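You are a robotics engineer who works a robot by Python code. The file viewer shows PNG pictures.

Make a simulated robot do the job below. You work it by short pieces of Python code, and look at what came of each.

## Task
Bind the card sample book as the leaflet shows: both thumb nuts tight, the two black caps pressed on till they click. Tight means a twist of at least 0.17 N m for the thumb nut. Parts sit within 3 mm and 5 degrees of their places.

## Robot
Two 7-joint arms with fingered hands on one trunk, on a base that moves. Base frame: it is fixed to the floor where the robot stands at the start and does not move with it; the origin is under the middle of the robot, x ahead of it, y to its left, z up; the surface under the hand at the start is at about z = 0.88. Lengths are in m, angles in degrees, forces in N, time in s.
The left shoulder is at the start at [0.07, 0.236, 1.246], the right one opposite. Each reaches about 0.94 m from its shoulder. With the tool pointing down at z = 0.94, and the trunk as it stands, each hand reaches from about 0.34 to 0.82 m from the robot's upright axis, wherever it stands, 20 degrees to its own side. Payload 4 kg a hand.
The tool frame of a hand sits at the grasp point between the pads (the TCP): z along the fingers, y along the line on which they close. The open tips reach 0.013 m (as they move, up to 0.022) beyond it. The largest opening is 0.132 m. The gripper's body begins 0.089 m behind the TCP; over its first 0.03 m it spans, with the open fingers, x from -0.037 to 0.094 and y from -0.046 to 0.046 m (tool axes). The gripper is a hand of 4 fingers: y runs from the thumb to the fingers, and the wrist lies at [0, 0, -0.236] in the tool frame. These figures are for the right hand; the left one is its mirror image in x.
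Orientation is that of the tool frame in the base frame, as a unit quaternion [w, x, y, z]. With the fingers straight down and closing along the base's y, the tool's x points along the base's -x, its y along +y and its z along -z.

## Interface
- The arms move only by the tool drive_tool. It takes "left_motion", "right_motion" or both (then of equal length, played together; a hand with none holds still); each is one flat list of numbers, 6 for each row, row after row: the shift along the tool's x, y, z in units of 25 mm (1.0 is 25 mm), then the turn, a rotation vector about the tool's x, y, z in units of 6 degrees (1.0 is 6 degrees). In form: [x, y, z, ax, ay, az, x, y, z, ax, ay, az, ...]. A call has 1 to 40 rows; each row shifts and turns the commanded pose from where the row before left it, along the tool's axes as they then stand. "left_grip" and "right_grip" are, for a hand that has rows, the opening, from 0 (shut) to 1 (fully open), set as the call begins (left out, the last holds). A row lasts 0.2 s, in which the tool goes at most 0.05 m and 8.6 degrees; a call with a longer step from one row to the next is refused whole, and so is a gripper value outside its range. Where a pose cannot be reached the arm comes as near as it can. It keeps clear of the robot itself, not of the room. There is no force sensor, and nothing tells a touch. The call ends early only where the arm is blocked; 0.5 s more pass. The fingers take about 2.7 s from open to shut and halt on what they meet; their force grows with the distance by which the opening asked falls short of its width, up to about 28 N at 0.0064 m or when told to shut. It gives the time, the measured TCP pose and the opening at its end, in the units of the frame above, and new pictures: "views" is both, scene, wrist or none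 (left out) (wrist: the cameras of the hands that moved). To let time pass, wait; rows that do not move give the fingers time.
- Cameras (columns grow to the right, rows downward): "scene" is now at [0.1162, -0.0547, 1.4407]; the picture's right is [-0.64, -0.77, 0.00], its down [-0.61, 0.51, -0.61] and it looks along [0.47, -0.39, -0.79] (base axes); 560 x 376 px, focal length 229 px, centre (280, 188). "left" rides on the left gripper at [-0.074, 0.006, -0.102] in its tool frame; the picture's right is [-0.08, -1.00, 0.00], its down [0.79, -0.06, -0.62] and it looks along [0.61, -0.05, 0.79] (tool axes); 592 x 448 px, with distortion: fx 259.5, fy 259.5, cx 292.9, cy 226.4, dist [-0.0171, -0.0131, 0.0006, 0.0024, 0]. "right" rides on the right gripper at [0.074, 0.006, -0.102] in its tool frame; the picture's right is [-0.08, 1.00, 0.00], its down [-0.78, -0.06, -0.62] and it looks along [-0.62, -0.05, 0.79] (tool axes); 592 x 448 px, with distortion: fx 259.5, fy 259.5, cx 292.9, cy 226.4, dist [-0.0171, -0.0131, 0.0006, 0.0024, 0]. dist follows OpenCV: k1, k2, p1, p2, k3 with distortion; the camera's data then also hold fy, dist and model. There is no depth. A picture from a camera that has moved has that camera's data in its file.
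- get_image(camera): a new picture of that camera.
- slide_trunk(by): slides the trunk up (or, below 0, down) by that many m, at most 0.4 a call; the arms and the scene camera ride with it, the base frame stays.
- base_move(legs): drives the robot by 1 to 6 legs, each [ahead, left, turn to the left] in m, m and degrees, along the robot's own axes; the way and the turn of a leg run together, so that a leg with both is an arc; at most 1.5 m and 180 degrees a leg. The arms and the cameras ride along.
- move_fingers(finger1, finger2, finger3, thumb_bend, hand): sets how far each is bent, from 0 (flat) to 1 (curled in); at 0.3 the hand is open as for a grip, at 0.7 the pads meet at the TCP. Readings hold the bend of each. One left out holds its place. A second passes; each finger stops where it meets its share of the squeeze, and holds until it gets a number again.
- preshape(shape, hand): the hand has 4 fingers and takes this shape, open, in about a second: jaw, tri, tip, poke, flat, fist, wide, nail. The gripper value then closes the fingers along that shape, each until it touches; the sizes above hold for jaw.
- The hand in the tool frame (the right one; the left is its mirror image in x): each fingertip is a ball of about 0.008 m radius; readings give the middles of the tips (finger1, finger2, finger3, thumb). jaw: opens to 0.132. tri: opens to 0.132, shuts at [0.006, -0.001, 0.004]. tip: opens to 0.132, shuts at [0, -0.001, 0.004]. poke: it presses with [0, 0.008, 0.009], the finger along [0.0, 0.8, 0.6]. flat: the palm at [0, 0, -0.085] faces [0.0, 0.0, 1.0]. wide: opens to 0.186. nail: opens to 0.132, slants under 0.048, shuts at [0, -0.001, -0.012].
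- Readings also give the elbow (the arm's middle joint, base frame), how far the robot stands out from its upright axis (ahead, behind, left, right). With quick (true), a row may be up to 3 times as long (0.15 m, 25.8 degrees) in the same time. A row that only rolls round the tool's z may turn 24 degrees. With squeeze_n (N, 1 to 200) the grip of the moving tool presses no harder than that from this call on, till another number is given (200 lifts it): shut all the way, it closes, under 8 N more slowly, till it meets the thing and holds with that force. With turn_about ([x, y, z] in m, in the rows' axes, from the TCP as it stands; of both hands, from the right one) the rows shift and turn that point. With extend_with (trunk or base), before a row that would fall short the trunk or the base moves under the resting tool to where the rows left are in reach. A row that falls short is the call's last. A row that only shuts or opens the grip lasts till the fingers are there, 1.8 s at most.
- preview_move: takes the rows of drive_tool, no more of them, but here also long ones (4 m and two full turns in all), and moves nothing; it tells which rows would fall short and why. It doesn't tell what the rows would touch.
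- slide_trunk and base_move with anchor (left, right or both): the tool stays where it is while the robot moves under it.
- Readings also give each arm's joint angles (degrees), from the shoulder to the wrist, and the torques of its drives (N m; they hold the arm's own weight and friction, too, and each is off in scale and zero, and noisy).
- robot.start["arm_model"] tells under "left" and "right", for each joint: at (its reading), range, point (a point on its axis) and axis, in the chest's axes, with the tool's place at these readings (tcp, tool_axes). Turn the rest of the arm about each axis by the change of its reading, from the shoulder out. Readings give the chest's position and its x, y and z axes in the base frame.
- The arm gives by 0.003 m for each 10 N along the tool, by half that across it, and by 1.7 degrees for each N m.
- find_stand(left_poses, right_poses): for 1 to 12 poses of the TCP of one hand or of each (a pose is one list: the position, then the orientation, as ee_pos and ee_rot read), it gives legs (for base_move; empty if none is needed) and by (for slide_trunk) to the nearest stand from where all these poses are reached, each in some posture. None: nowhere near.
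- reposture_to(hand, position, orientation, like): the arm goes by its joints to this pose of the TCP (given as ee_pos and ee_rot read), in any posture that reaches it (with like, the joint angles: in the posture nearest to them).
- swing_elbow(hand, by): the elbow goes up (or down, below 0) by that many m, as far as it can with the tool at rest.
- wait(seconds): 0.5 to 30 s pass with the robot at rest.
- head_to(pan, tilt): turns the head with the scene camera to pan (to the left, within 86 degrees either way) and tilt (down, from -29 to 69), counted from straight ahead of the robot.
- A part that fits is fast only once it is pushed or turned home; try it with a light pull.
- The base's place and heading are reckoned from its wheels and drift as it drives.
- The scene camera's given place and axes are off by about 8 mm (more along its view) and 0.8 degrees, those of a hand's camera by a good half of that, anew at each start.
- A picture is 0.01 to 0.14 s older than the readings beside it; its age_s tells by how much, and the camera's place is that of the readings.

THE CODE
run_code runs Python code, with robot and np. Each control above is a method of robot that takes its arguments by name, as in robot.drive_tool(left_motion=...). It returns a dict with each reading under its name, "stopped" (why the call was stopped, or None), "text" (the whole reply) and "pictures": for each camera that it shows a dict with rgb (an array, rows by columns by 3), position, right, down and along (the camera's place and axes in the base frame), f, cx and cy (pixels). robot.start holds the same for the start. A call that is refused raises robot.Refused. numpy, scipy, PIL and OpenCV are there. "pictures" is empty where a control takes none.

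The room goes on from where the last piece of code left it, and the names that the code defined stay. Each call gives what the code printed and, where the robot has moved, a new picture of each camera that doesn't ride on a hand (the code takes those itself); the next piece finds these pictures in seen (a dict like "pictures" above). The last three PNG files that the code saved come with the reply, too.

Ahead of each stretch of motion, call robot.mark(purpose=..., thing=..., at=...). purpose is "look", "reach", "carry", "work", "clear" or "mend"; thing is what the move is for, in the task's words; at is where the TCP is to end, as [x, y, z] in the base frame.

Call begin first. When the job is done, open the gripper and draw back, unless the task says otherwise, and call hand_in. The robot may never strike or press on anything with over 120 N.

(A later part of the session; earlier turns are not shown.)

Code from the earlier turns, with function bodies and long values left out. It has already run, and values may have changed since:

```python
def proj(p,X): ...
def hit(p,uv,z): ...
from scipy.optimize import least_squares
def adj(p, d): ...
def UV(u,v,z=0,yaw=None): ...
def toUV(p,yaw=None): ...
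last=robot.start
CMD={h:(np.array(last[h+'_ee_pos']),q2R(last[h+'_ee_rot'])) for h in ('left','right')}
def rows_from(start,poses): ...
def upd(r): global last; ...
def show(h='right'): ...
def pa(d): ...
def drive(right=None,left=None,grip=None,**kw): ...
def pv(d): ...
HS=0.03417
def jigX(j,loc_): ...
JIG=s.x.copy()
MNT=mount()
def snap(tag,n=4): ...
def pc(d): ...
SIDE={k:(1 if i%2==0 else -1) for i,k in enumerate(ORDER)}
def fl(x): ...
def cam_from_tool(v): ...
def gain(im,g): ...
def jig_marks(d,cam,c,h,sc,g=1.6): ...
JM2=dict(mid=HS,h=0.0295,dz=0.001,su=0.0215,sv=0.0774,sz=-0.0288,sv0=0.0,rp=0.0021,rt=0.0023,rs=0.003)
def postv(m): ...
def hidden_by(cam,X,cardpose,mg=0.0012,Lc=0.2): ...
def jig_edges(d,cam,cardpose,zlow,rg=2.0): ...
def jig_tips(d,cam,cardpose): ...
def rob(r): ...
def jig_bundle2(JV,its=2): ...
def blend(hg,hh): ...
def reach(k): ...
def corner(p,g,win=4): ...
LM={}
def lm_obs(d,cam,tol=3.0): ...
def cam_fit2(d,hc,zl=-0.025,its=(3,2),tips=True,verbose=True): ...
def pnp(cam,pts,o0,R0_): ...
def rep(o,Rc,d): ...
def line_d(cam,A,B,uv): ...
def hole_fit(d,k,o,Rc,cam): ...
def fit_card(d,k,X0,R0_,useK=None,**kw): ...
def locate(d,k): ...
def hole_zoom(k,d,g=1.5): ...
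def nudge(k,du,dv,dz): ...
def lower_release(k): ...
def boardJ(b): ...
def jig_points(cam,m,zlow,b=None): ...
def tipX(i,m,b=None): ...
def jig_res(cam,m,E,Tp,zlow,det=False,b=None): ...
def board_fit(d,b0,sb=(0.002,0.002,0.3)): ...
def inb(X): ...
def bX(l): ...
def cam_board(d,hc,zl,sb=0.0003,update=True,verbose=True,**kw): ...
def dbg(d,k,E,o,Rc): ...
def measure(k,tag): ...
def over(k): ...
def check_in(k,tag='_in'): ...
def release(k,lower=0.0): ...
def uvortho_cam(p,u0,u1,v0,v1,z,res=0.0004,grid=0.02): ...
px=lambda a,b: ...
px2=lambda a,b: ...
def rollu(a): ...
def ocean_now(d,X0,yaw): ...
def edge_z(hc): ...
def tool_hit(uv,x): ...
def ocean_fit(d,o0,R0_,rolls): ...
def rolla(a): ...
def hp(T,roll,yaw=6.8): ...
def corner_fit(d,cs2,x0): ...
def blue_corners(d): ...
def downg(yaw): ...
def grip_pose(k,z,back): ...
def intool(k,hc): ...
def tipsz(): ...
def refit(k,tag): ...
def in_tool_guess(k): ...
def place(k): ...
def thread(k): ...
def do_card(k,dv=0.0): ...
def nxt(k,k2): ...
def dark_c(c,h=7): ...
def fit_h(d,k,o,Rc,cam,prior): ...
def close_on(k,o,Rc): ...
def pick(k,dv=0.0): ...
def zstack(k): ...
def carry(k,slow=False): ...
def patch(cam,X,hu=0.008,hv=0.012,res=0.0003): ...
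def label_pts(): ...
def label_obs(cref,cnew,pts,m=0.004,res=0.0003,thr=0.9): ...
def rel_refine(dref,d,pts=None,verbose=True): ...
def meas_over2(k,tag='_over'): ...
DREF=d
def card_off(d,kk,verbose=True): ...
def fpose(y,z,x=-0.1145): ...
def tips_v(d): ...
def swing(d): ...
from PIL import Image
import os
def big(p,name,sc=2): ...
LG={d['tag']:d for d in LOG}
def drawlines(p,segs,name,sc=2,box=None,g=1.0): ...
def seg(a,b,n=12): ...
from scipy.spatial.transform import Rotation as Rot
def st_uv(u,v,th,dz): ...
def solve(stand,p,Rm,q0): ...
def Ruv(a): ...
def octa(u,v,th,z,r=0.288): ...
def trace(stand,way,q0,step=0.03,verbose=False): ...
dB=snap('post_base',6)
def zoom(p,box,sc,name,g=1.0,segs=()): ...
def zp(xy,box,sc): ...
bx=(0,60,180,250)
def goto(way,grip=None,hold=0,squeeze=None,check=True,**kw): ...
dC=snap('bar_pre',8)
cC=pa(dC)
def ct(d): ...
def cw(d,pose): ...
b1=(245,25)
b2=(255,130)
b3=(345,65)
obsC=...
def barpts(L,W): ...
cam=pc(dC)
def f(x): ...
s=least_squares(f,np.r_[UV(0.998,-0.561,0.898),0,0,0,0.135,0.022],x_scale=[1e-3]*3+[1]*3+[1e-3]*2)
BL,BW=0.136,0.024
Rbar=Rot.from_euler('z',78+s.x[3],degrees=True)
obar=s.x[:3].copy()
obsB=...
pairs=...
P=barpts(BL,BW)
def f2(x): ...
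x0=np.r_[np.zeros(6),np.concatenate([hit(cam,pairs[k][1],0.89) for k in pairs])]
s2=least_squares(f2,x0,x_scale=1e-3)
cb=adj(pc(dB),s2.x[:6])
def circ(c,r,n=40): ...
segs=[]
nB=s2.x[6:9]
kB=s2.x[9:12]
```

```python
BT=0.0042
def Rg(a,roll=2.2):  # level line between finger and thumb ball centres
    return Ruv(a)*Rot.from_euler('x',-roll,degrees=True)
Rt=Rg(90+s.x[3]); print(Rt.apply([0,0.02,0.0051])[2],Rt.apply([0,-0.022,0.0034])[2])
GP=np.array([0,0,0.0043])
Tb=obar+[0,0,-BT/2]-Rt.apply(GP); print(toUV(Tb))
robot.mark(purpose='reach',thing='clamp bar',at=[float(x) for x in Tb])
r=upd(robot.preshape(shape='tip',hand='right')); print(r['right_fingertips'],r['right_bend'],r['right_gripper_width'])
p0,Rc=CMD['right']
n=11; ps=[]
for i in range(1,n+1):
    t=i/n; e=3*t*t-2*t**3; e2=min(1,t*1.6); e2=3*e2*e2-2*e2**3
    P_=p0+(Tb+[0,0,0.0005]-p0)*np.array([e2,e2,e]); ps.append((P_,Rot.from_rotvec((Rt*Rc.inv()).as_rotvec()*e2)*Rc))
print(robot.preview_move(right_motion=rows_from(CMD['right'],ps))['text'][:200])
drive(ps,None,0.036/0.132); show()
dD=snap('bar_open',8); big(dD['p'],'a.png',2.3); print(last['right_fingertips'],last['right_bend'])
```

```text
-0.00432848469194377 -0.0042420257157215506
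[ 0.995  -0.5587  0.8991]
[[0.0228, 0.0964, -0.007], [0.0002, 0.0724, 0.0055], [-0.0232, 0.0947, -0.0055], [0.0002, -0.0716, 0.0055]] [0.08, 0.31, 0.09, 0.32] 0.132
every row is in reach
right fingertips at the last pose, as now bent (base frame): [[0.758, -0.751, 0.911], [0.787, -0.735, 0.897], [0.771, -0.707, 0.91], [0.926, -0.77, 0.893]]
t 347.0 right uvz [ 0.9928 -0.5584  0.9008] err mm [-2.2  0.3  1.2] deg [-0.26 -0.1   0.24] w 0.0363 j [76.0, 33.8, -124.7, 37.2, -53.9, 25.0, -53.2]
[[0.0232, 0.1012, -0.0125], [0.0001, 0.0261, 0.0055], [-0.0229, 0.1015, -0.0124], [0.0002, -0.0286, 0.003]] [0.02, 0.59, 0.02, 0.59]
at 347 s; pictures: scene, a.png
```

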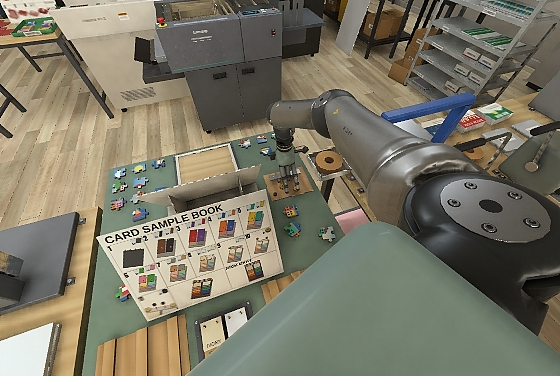

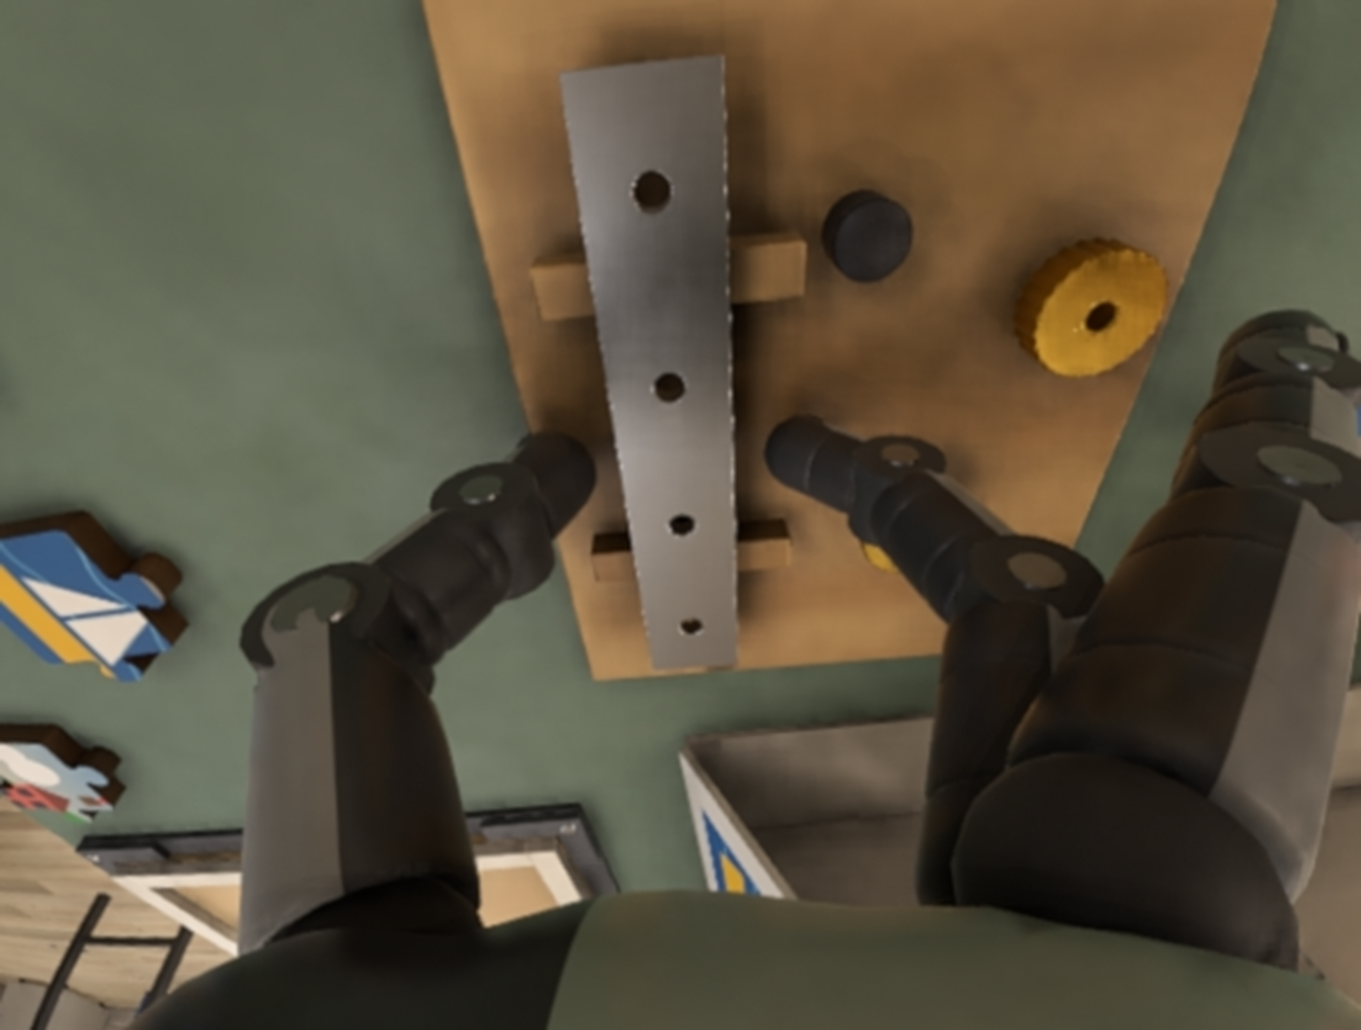

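```python
import cv2
from scipy.ndimage import map_coordinates as mc, gaussian_filter1d
def projN(p,X):
    X=np.atleast_2d(X); M=np.c_[p['right'],p['down'],p['along']]
    c=(X-p['position'])@M; x=c[:,0]/c[:,2]; y=c[:,1]/c[:,2]
    k1,k2,p1,p2,k3=p.get('dist',[0]*5); r2=x*x+y*y; g=1+k1*r2+k2*r2*r2+k3*r2**3
    xd=x*g+2*p1*x*y+p2*(r2+2*x*x); yd=y*g+p1*(r2+2*y*y)+2*p2*x*y
    return np.c_[p['f']*xd+p['cx'],p.get('fy',p['f'])*yd+p['cy']]
print(projN(cam,obar),proj(cam,obar))
def edges(p,uv,nr,rg=3.0,minc=6,sign=0):
    ts=np.arange(-rg-1,rg+1.01,0.25); im=np.asarray(p['rgb'],float)
    Q=uv[:,None,:]+ts[None,:,None]*nr[:,None,:]
    v=np.stack([mc(im[...,c],[Q[...,1],Q[...,0]],order=1,mode='nearest') for c in range(3)],-1)
    g=gaussian_filter1d(v,2.0,axis=1,order=1)*4
    m=np.linalg.norm(g,axis=-1) if sign==0 else np.clip(sign*g.sum(-1)/np.sqrt(3),0,None)
    m[:,:4]=0; m[:,-4:]=0
    i=np.clip(m.argmax(1),1,len(ts)-2); a=np.arange(len(uv)); y0,y1,y2=m[a,i-1],m[a,i],m[a,i+1]
    off=np.where((y0>0)&(y2>0),0.5*(y0-y2)/np.minimum(y0-2*y1+y2,-1e-6),0)
    ok=(y1>minc)&(y0>0)&(y2>0)&(uv[:,0]>3)&(uv[:,0]<588)&(uv[:,1]>3)&(uv[:,1]<444)
    return uv+(ts[i]+0.25*off)[:,None]*nr,ok
BHR=0.0028
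def bar_model(L=None,W=None,hr=None,skip=(-0.02,0.012)):
    L=L or BL; W=W or BW; hr=hr or BHR
    P=[];N=[];K=[]
    for x in np.linspace(-0.47,0.47,40):
        if skip[0]<x*0.136<skip[1]: continue
        for sg in(-1,1): P.append((x*L,sg*W/2,0));N.append((0,sg,0));K.append(0)
    for y in np.linspace(-0.38,0.38,10):
        for sg in(-1,1): P.append((sg*L/2,y*W,0));N.append((sg,0,0));K.append(1)
    for i in range(4):
        for a in np.linspace(0,2*np.pi,16,endpoint=False):
            P.append(((1.5-i)*HS+hr*np.cos(a),hr*np.sin(a),0));N.append((np.cos(a),np.sin(a),0));K.append(2+i)
    return np.array(P,float),np.array(N,float),np.array(K)
def fit_bar(p,o,Rr,free=False,rgs=(5,3,2),useK=(0,1,2,3,4,5),prior=(3,3,3),skip=(-0.02,0.012)):
    o=np.array(o,float); ex=np.array([BL,BW,BHR]); R00=Rr
    for rg in rgs:
        P,N,K=bar_model(*ex,skip=skip); uv=projN(p,o+Rr.apply(P)); 
        Tn=np.cross([0,0,1],N); t=projN(p,o+Rr.apply(P+1e-4*Tn))-uv; nr=np.c_[t[:,1],-t[:,0]]; nr/=np.linalg.norm(nr,axis=1)[:,None]
        nr*=np.sign(((projN(p,o+Rr.apply(P+1e-4*N))-uv)*nr).sum(1))[:,None]
        E,ok=edges(p,uv,nr,rg); h=K>=2
        E[h],ok[h]=edges(p,uv[h],nr[h],min(rg,3),sign=1); ok&=np.isin(K,useK)
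        def f(x):
            e=ex+x[6:9] if free else ex
            Rn=Rr*Rot.from_rotvec(x[3:6]); P2=bar_model(*e,skip=skip)[0]
            return np.r_[((projN(p,o+x[:3]+Rn.apply(P2))-E)*nr).sum(1)[ok],np.degrees((R00.inv()*Rn).as_rotvec())/np.array(prior)*0.5,x[6:9]*(1 if free else 1000)]
        so=least_squares(f,np.zeros(9),x_scale=[1e-3]*3+[1e-2]*3+[1e-3]*3,loss='soft_l1',f_scale=0.3)
        o=o+so.x[:3]; Rr=Rr*Rot.from_rotvec(so.x[3:6]); 
        if free: ex=ex+so.x[6:9]
    return o,Rr,ex,float(np.median(np.abs(so.fun[:-6]))),E[ok]
def bar_segs(o,Rr,col=(255,0,0)):
    c=[(-BL/2,-BW/2,0),(BL/2,-BW/2,0),(BL/2,BW/2,0),(-BL/2,BW/2,0)]
    sg=[(o+Rr.apply(seg(c[i],c[(i+1)%4])),col) for i in range(4)]
    return sg+[(o+Rr.apply(circ(((1.5-i)*HS,0,0),BHR)),col) for i in range(4)]
o1,R1_,ex,e,E=fit_bar(cam,obar,Rbar,True); print('C',toUV(o1),R1_.as_euler('ZYX',degrees=True),ex,e)
cD=pc(dD)
o2,R2_,ex,e,E=fit_bar(cD,o1,R1_,True,rgs=(8,5,3,2)); print('D',toUV(o2),R2_.as_euler('ZYX',degrees=True),ex,e)
def intoolp(X,pose=None):
    P_,Rr=pose or CMD['right']; return Rr.inv().apply(np.array(X)-P_)
print('mid-plane centre in tool',intoolp(o2+R2_.apply([0,0,-BT/2]))*1000)
zoom(cD,(200,15,400,300),4.5,'a.png',1.3,bar_segs(o2,R2_))
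```

```text
[[303.0117 173.4319]] [303.0117 173.4319]
C [ 0.995  -0.5586  0.8971] [75.6234 -0.0322 -0.3435] [0.1365 0.0244 0.0028] 0.15993427365430885
D [ 0.9967 -0.5601  0.8974] [75.6832 -0.5797 -3.5746] [0.1371 0.0245 0.0029] 0.22144144108466687
mid-plane centre in tool [ 1.3419 -2.0379  4.2644]
at 347 s; pictures: a.png
```

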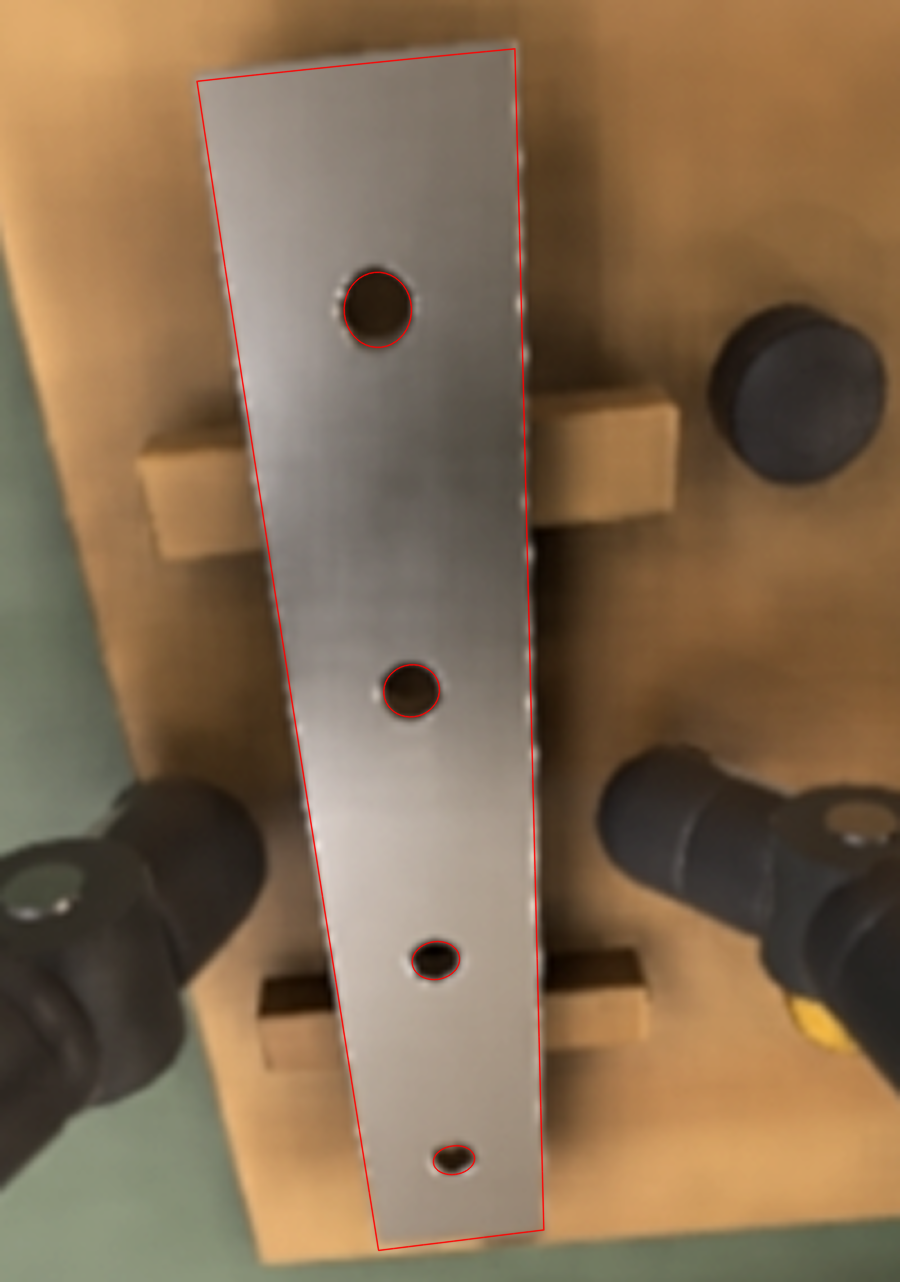

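```python
BL,BW,BHR=0.1367,0.0244,0.00285
for pr_ in [(0.3,0.3,3),(3,3,3)]:
  for uk in [(0,1,2,3,4,5),(2,3,4,5),(0,1)]:
    o2,R2_,ex,e,E=fit_bar(cD,o2,Rbar,False,prior=pr_,useK=uk)
    print(pr_,uk,intoolp(o2+R2_.apply([0,0,-BT/2]))*1000,R2_.as_euler('ZYX',degrees=True),round(e,2))
try: print(tips_v(dD))
except Exception as ex_: print(ex_)
c=tips_v.__code__; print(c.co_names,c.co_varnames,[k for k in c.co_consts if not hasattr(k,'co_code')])
cT=ct(dD)
segs=[]
for C_,r_ in [((0,0.026,0.0053),0.008),((0,-0.0283,0.0033),0.010)]:
    C_=np.array(C_); dv=C_-cT['position']; dv/=np.linalg.norm(dv); a=np.cross(dv,[0,1,0]); a/=np.linalg.norm(a); b=np.cross(dv,a)
    t=np.linspace(0,2*np.pi,50)[:,None]; segs.append((C_+r_*(np.cos(t)*a+np.sin(t)*b),(0,255,0))); segs.append(([C_],(0,255,0)))
zoom(cT,(205,160,390,240),7,'a.png',2.0,segs)
```

```text
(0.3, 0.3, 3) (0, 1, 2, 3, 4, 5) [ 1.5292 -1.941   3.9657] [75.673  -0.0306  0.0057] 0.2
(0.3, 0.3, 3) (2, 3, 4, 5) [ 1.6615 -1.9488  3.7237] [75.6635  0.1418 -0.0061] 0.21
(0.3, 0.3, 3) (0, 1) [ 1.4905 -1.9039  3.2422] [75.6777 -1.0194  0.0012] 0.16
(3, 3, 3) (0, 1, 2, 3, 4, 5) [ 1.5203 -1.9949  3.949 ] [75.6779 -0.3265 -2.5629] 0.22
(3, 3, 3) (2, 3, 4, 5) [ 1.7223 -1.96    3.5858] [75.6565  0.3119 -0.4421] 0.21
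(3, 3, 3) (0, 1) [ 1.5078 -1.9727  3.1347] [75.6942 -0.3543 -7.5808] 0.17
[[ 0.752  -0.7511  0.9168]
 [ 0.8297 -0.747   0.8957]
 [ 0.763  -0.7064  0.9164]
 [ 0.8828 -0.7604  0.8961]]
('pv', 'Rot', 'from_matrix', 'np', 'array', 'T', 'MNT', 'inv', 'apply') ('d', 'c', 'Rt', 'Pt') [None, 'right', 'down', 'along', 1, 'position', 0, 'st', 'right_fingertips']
at 347 s; pictures: a.png
```

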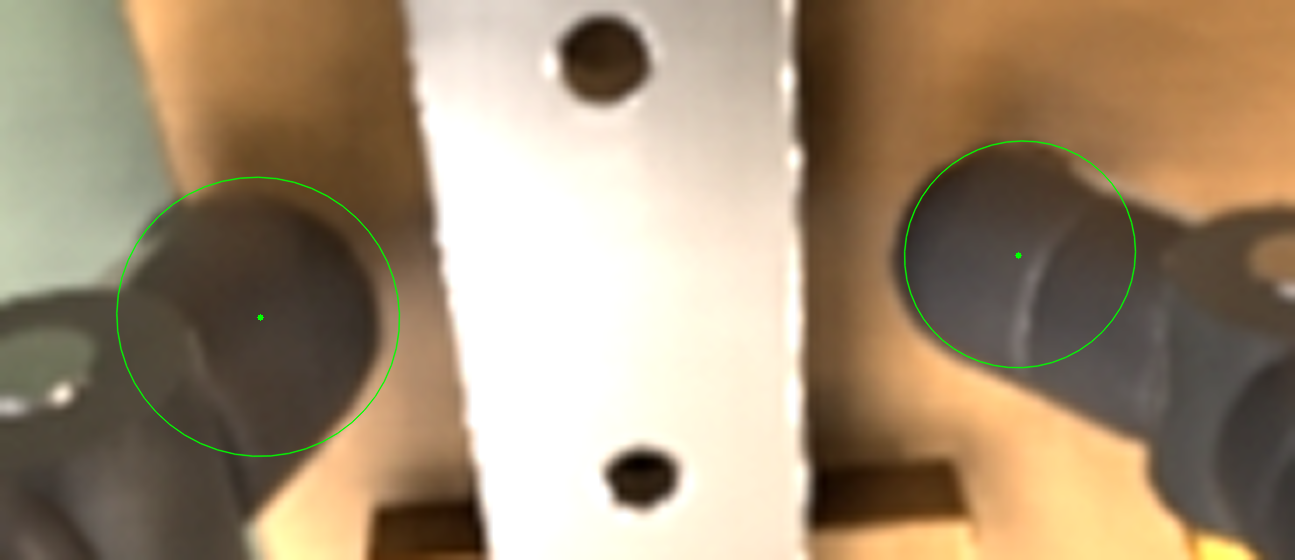

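```python
def tshift(dx,dy,dz):
    P_,Rr=CMD['right']; return (P_+Rr.apply([dx,dy,dz]),Rr)
def wshift(du,dv,dz):
    P_,Rr=CMD['right']; return (P_+UV(du,dv,dz),Rr)
drive([tshift(0.0012,-0.0006,0)])
drive([CMD['right']],None,0.0,squeeze_n=8); show()
dE=snap('bar_grip',8); cE=pc(dE)
o3,R3_,ex,e,E=fit_bar(cE,o2,Rbar,False,prior=(1,1,3),rgs=(6,3,2))
print(intoolp(o3+R3_.apply([0,0,-BT/2]))*1000,R3_.as_euler('ZYX',degrees=True),round(e,2),last['right_fingertips'])
zoom(cE,(200,15,400,300),4.5,'a.png',1.3,bar_segs(o3,R3_))
```

```text
t 349.2 right uvz [ 0.9927 -0.5594  0.9006] err mm [-2.8  0.5  1. ] deg [-0.28  0.06  0.15] w 0.02 j [76.0, 33.8, -124.9, 37.0, -53.9, 25.3, -53.3]
[-0.3567 -2.0467  4.3501] [75.7561 -0.1161 -0.2149] 0.2 [[0.0235, 0.091, -0.0028], [0.0004, 0.0166, 0.0053], [-0.0229, 0.0914, -0.0032], [0.0, -0.0195, 0.0028]]
at 349 s; pictures: scene, a.png
```

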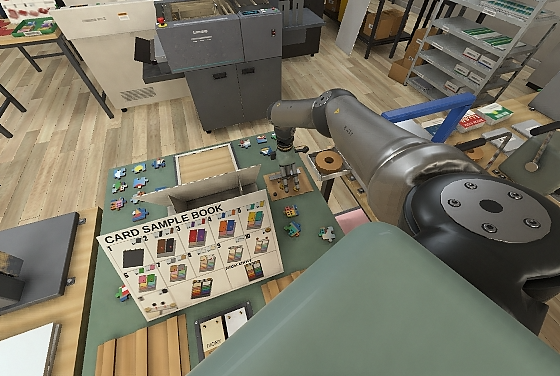

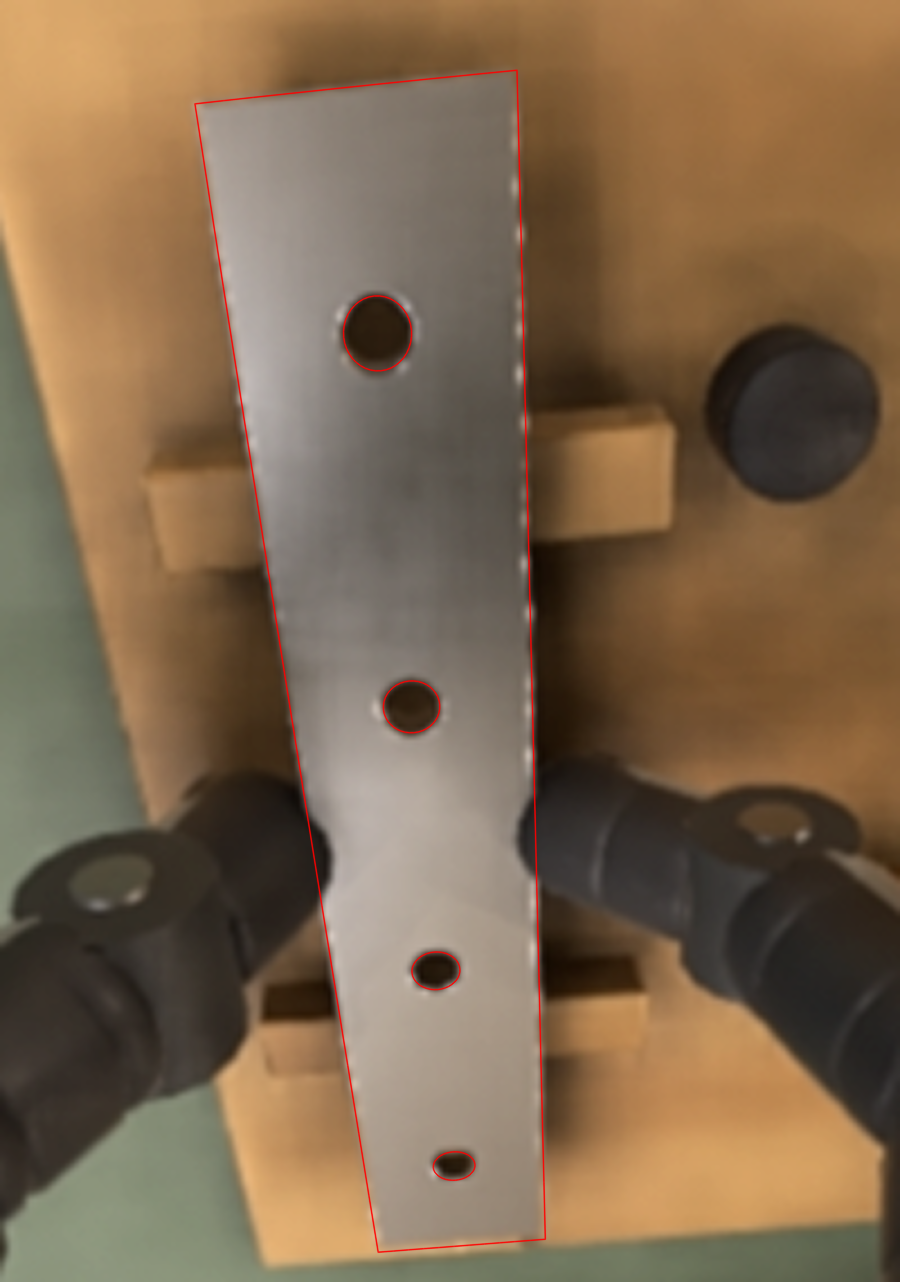

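```python
def rel(o,Rr,pose=None):
    P_,Rt=pose or CMD['right']; return Rt.inv().apply(o-P_),Rt.inv()*Rr
def absol(ot,Rt_,pose=None):
    P_,Rt=pose or CMD['right']; return P_+Rt.apply(ot),Rt*Rt_
BH=rel(o3,R3_)
robot.mark(purpose='carry',thing='clamp bar',at=[float(x) for x in UV(0.541,-0.207,0.912)])
p0,Rc=CMD['right']
drive([(p0+UV(du,0,dz),Rc) for du,dz in [(0,0.003),(0,0.010),(-0.002,0.022),(-0.008,0.034),(-0.014,0.040)]]); show()
dF=snap('bar_lift',4); cF=pc(dF)
o4,R4_,ex,e,E=fit_bar(cF,*absol(*BH),False,prior=(3,10,3),rgs=(8,5,3,2))
print(intoolp(o4+R4_.apply([0,0,-BT/2]))*1000,R4_.as_euler('ZYX',degrees=True),round(e,2),last['right_fingertips'])
zoom(cF,(200,15,400,300),4.5,'a.png',1.3,bar_segs(o4,R4_))
```

```text
t 350.8 right uvz [ 0.9804 -0.5594  0.941 ] err mm [-1.1  0.5  1.4] deg [-0.18 -0.17  0.23] w 0.02 j [82.5, 41.7, -121.7, 52.2, -58.1, 17.8, -51.2]
[-0.3164 -2.0986  4.3369] [75.7587  0.1928 -0.5406] 0.29 [[0.023, 0.0778, 0.0043], [0.0004, 0.0166, 0.0053], [-0.0231, 0.0783, 0.0046], [0.0, -0.0195, 0.0028]]
at 351 s; pictures: scene, a.png
```

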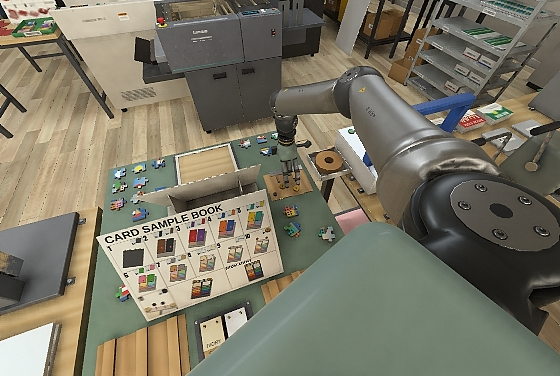

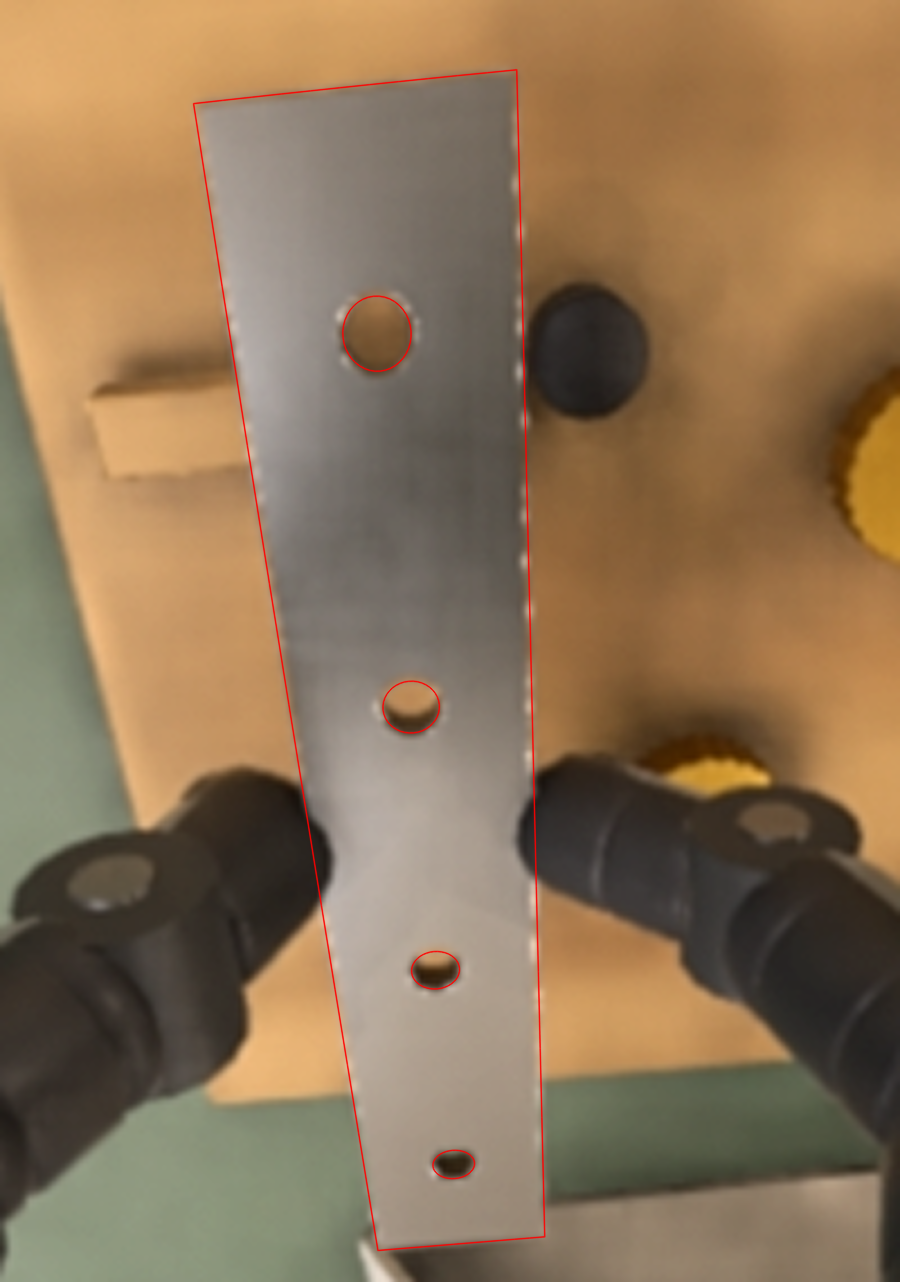

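```python
print(last['right_bend'])
BH=rel(o4,R4_)
Rj=Rg(90+0.4)
way=[(UV(0.90,-0.555,0.952),Rj),(UV(0.66,-0.535,0.952),Rj),(UV(0.575,-0.42,0.952),Rj),(UV(0.53,-0.30,0.948),Rj),(UV(0.519,-0.2075,0.941),Rj)]
goto(way,rad=0.05,vmax=0.04,acc=0.01)
dG=snap('bar_hov',6); cG=pc(dG); print(last['right_bend'],last['right_fingertips'])
o5,R5_,ex,e,E=fit_bar(cG,*absol(*BH),False,prior=(3,10,3),rgs=(6,3,2))
print(intoolp(o5+R5_.apply([0,0,-BT/2]))*1000,R5_.as_euler('ZYX',degrees=True),round(e,2))
zoom(cG,(0,0,592,448),2.3,'a.png',1.0,bar_segs(o5,R5_)+[([tipX(i,JM2)],(0,255,0)) for i in range(4)]+[([LM[k]],(0,255,255)) for k in LM])
```

```text
[0.26, 0.65, 0.26, 0.63]
t 356.0 right uvz [ 0.5168 -0.207   0.9407] err mm [-2.2  0.5 -0.3] deg [ 0.02  0.   -0.01] w 0.0201 j [75.4, 2.8, -115.2, 113.2, -70.0, -22.0, 38.8]
[0.26, 0.65, 0.26, 0.63] [[0.023, 0.0778, 0.0043], [0.0, 0.0161, 0.0054], [-0.0231, 0.0783, 0.0046], [0.0, -0.0195, 0.0028]]
[-0.2604 -2.2198  4.9014] [78.6193  0.1143  0.3676] 0.29
at 356 s; pictures: scene, a.png
```

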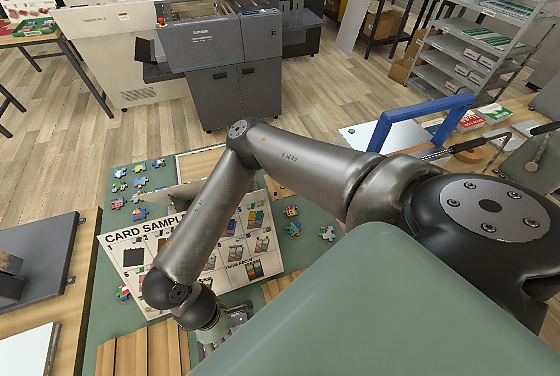

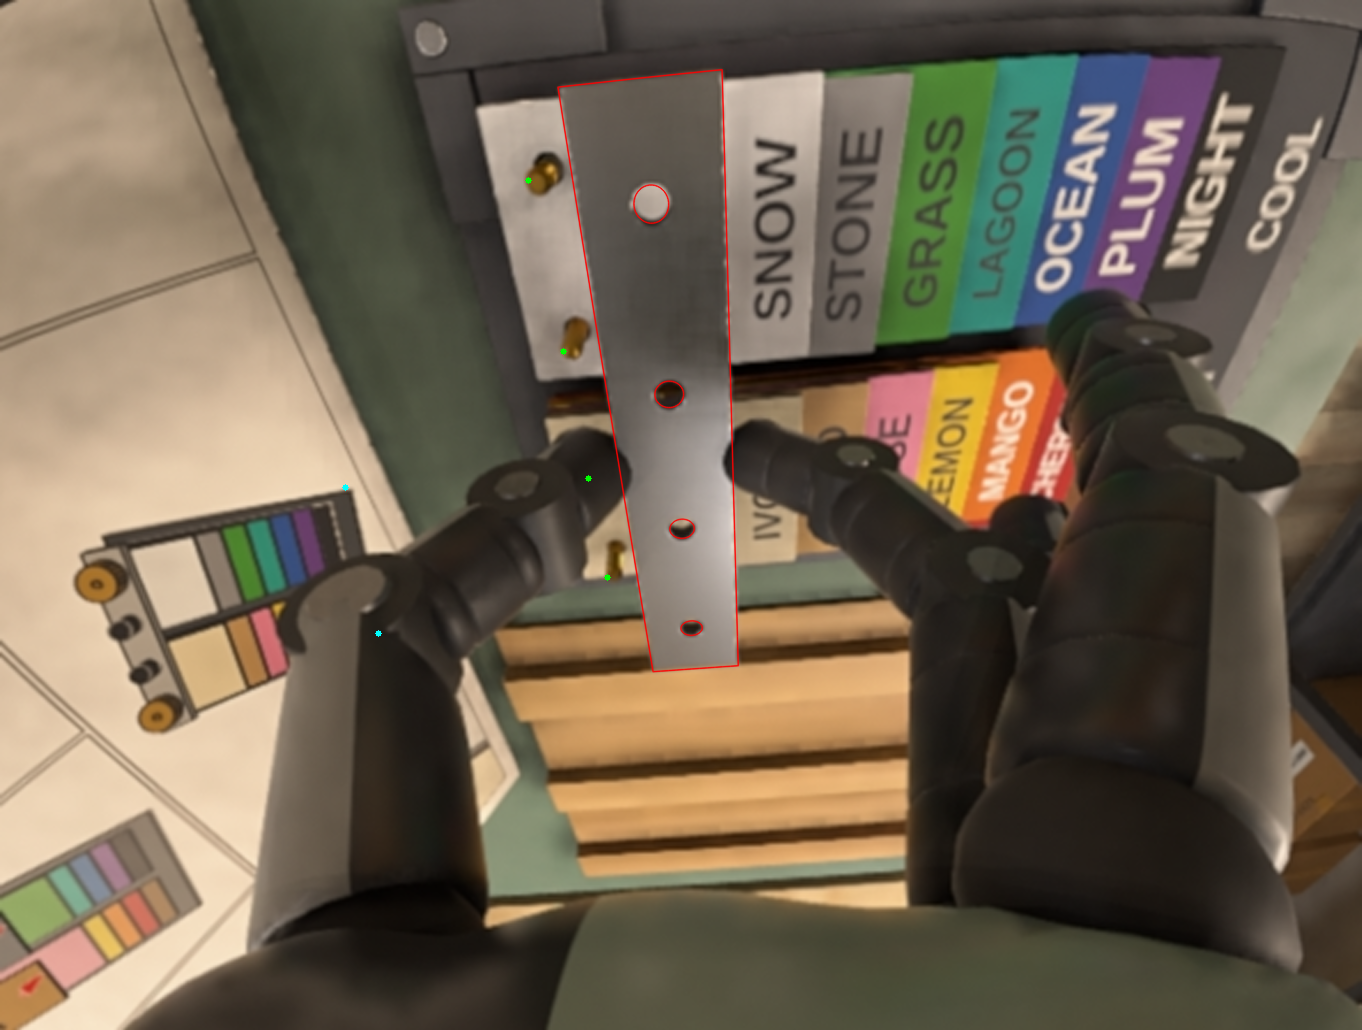

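```python
def multi(p,cs,h,sc,name,g=1.0,segs=()):
    ims=[]
    for c in cs:
        c=np.round(c).astype(int); drawlines(p,list(segs),'_t.png',sc,(c[0]-h,c[1]-h,c[0]+h,c[1]+h),g); ims.append(np.array(Image.open('_t.png')))
    os.remove('_t.png')
    Image.fromarray(np.hstack(ims)).save(name); return [(int(round(c[0]))-h,int(round(c[1]))-h) for c in cs]
print(multi(cG,[(236,75),(249,147),(267,243)],14,16,'a.png',1.3))
print(multi(cG,[(187,17),(152,213),(60,280)],14,16,'b.png',1.0))
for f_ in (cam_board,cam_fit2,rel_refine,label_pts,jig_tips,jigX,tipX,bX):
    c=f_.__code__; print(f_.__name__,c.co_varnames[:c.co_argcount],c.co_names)
```

```text
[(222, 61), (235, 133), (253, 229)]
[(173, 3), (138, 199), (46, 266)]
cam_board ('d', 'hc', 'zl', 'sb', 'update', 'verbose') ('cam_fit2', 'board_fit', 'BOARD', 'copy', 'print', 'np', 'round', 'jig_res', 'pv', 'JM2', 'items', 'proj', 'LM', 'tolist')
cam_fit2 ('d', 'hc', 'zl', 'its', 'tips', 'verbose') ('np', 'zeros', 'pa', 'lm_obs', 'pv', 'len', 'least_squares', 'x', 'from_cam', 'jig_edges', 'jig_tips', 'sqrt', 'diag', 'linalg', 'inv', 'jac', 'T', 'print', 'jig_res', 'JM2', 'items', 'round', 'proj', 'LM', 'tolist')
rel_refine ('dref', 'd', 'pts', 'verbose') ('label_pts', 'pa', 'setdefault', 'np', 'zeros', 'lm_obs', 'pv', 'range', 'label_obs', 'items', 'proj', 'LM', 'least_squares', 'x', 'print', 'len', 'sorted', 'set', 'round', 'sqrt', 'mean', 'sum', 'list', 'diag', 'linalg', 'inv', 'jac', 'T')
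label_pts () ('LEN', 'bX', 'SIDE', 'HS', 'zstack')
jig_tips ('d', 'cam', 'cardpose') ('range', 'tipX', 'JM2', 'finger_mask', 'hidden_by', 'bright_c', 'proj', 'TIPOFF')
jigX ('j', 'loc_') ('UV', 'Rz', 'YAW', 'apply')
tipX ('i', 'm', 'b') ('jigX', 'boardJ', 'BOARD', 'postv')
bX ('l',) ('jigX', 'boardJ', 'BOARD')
at 356 s; pictures: a.png, b.png
```

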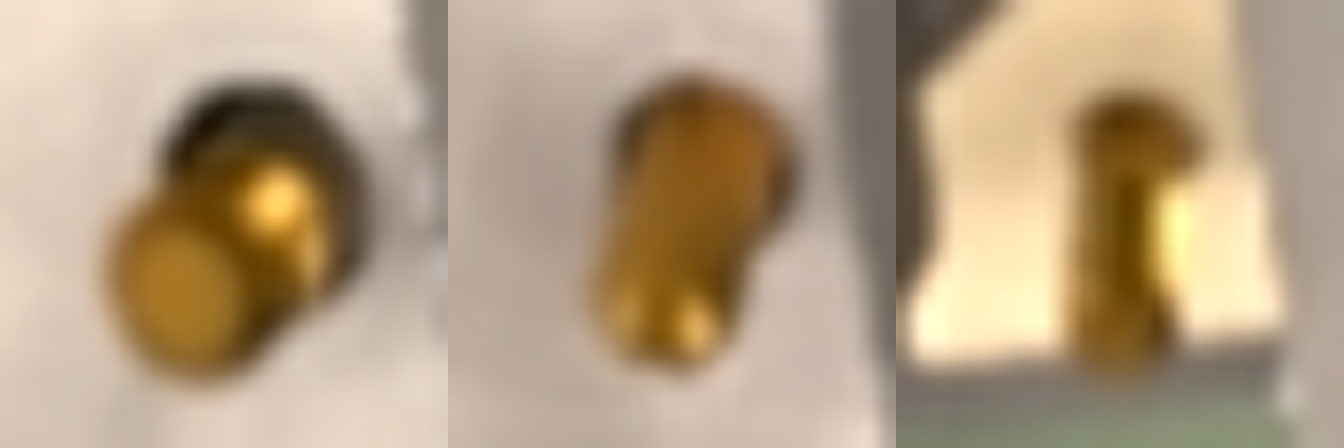

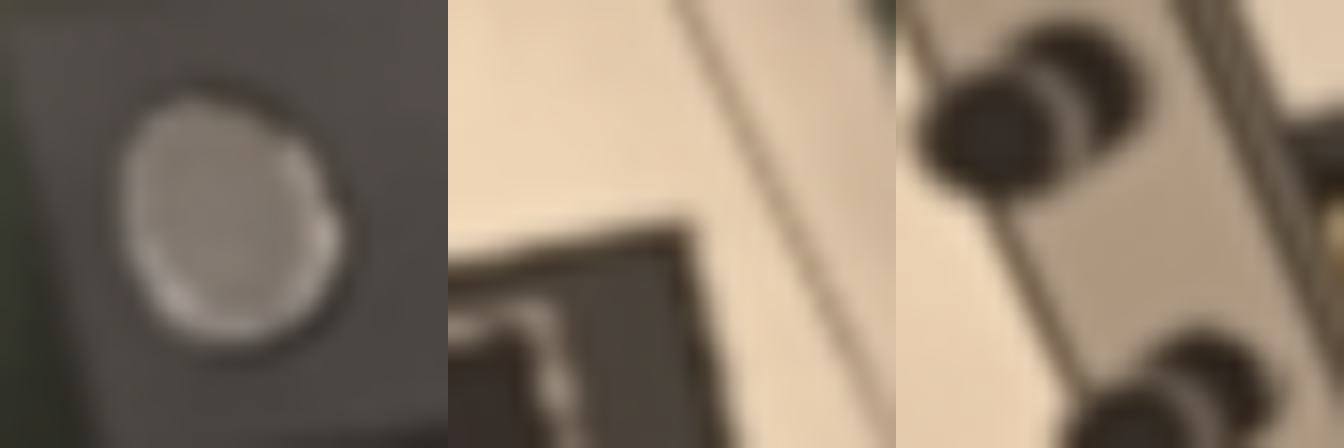

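```python
lp=label_pts(); print(type(lp),len(lp), lp[:2] if isinstance(lp,list) else list(lp.items())[:2])
print(type(DREF), DREF['tag'] if isinstance(DREF,dict) else DREF)
dsq=LG['square2']
ob=label_obs(pv(dsq),pa(dG),lp,m=0.007); print(len(ob)); print(ob[:3])
scr=lambda sg: jigX(JIG,np.array([JM2['su'],JM2['sv0']+sg*JM2['sv'],JM2['sz']]))
print(projN(cG,scr(-1)),zp((228,220),(173,3),16))
```

```text
<class 'list'> 42 [('BARK', array([ 0.3409, -0.2665,  0.8904])), ('BARK', array([ 0.3435, -0.2537,  0.8904]))]
<class 'dict'> stack_view
15
[('NIGHT', array([ 0.3271, -0.3334,  0.8904]), array([533.7352,  57.6233])), ('NIGHT', array([ 0.3298, -0.3207,  0.8904]), array([524.5623,  83.1756])), ('NIGHT', array([ 0.3324, -0.3079,  0.8904]), array([515.5825, 107.1065]))]
[[184.0816  15.568 ]] [186.7812  16.2812]
at 356 s; pictures: none, as the robot has not moved
```

```python
def cam_pts(d,obs,c0=None,sp=0.006,sr=0.006,extra=None):
    c0=c0 or pc(d)
    X=np.array([o[0] for o in obs]); U=np.array([o[1] for o in obs]); W=np.array([o[2] for o in obs])
    def f(x):
        c=adj(c0,x); return np.r_[((projN(c,X)-U)*W[:,None]).ravel(),x[:3]/sr0[0],x[3:]/sr0[1]]
    sr0=(sp,sr) if ADJPOSFIRST else (sr,sp)
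    so=least_squares(f,np.zeros(6),x_scale=1e-3,loss='soft_l1')
    c=adj(c0,so.x); return c,so.x,projN(c,X)-U
ADJPOSFIRST=np.linalg.norm(adj(cG,np.array([0.01,0,0,0,0,0]))['position']-cG['position'])>0.005
print(ADJPOSFIRST)
ob=label_obs(pv(DREF),pa(dG),[x for x in lp if SIDE[x[0]]==SIDE['NIGHT']],m=0.007)
obs=[(X,uv,1/0.5) for k,X,uv in ob]
man=[(tipX(3,JM2),zp((186,289),(222,61),16),1/0.3),(tipX(2,JM2),zp((665-448,318),(235,133),16),1/0.5),(tipX(0,JM2),zp((1120-896,348),(253,229),16),1/0.5),(scr(-1),zp((228,220),(173,3),16),1/0.4),(LM['A'],zp((692-448,217),(138,199),16),1/0.4)]
cGv,x,rs=cam_pts(dG,obs+man); print(x,len(obs)); print(rs.round(1).tolist())
def tool_of(c):
    Rt=Rot.from_matrix(np.c_[c['right'],c['down'],c['along']])*MNT[1].inv(); return c['position']-Rt.apply(MNT[0]),Rt
TG=tool_of(cGv); print(toUV(TG[0])-toUV(CMD['right'][0]),np.degrees((TG[1]*CMD['right'][1].inv()).as_rotvec()))
def post_segs(zl=-0.0133,col=(0,255,0),idx=range(4)):
    sg=[]
    for i in idx:
        t=tipX(i,JM2); sg+=[(circ(t,0.0017),col),(circ([t[0],t[1],JIG[2]+zl],0.0023),(0,255,255))]
    return sg
multi(cGv,[(236,75),(249,147),(267,243)],14,16,'a.png',1.3,post_segs())
BH=rel(o5,R5_); ob_,Rb_=absol(*BH,TG)
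for i in range(4): print(i,(toUV(ob_+Rb_.apply([(1.5-i)*HS,0,-BT]))-toUV(tipX(i,JM2)))*1000)
```

```text
True
[-0.0023 -0.0007  0.0002 -0.0014  0.0011  0.0006] 15
[[0.4, -0.1], [0.4, 0.2], [0.4, 0.2], [0.1, -0.1], [0.2, 0.0], [0.1, 0.2], [-0.2, -0.3], [-0.1, -0.1], [-0.2, 0.2], [-0.5, -0.2], [-0.5, -0.0], [-0.7, -0.2], [-1.1, -0.5], [-1.1, -0.3], [-1.5, -0.4], [1.0, 0.2], [0.3, 0.7], [0.2, 1.2], [1.3, -0.5], [-0.5, 0.2]]
[ 0.0021 -0.0004 -0.0006] [0.0963 0.0437 0.0078]
0 [-21.4013   2.2086  14.7018]
1 [-21.2549   2.2098  15.7743]
2 [-21.1092   2.3086  15.7913]
3 [-20.9628   2.3098  14.7529]
at 356 s; pictures: a.png
```

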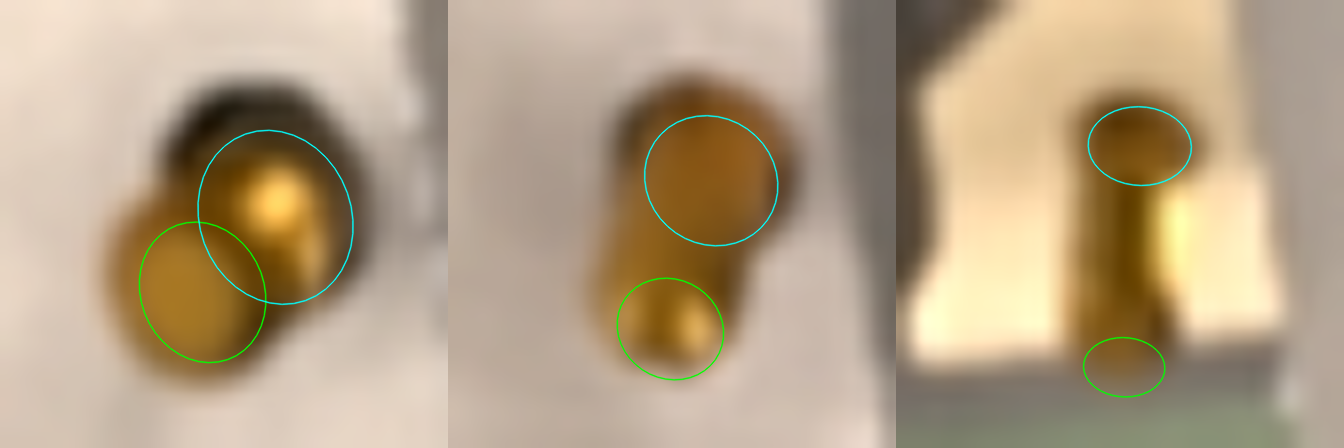

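```python
man2=[(man[0][0],man[0][1],1/0.2),(man[1][0],man[1][1],1/0.5),(man[2][0],man[2][1],1/0.5),(man[3][0],man[3][1],1/0.8),(man[4][0],man[4][1],1/0.8)]
cGv,x,rs=cam_pts(dG,[(X,uv,1/3.) for X,uv,w in obs]+man2,sr=0.004); print(x,rs[-5:].round(1).tolist())
TG=tool_of(cGv); ob_,Rb_=absol(*BH,TG)
def bar_err(ob_,Rb_):
    e=np.array([(toUV(ob_+Rb_.apply([(1.5-i)*HS,0,-BT]))-toUV(tipX(i,JM2))) for i in range(4)]); print((e*1000).round(1).tolist()); return e
e=bar_err(ob_,Rb_)
du,dv=-e[:,0].mean(),-e[3,1]; dz=-(min(e[0,2],e[3,2])-0.003)
p0,Rc=CMD['right']
drive([(p0+UV(du*a,dv*a,dz*b),Rc) for a,b in [(0.15,0.03),(0.5,0.2),(0.82,0.5),(0.97,0.82),(1,1)]]); show()
dH=snap('bar_over',6); cH=pc(dH)
o6,R6_,ex,e_,E=fit_bar(cH,*absol(*BH),False,prior=(3,10,3),rgs=(4,3,2))
print(intoolp(o6+R6_.apply([0,0,-BT/2]))*1000,R6_.as_euler('ZYX',degrees=True),round(e_,2))
BH=rel(o6,R6_)
def relcam(cref,d,pts,m=0.005,c0=None,**kw):
    ob=label_obs(cref,c0 or pc(d),pts,m=m)
    c,x,rs=cam_pts(d,[(X,uv,1/0.25) for k,X,uv in ob],c0=c0,sr=0.003,**kw); print(len(ob),sorted(set(k for k,_,_ in ob)),x,np.sqrt((rs**2).mean()).round(2)); return c
lpc=[x for x in lp if SIDE[x[0]]==SIDE['NIGHT']]
cHv=relcam(cGv,dH,lpc)
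e=bar_err(*absol(*BH,tool_of(cHv)))
big(dH['p'],'a.png',2.3)
multi(cHv,[(283,88),(291,171),(296,230)],14,16,'b.png',1.3,[(circ(tipX(i,JM2),0.0017),(0,255,0)) for i in range(4)])
```

```text
[-0.0013 -0.0004 -0.0001 -0.0018 -0.0031  0.0005] [[0.1, -0.0], [-0.4, 0.3], [-0.1, 0.6], [0.7, -0.3], [-0.3, -0.3]]
[[-21.7, 2.3, 15.1], [-21.6, 2.3, 16.2], [-21.6, 2.4, 16.2], [-21.5, 2.4, 15.2]]
t 357.3 right uvz [ 0.54   -0.2081  0.9277] err mm [-0.6  1.8 -1.2] deg [ 0.02  0.   -0.01] w 0.0201 j [75.1, 5.3, -116.1, 110.6, -67.8, -21.7, 33.4]
[-0.2754 -2.2752  4.8349] [78.6435  0.1375 -1.3394] 0.25
17 ['GRASS', 'LAGOON', 'NIGHT', 'OCEAN', 'PLUM', 'SNOW', 'STONE'] [-0.0024 -0.0012 -0.0001 -0.0012 -0.0014  0.002 ] 0.05
[[0.8, -0.9, 2.5], [0.9, -0.9, 3.6], [1.0, -0.8, 3.6], [1.0, -0.8, 2.6]]
at 357 s; pictures: scene, a.png, b.png
```

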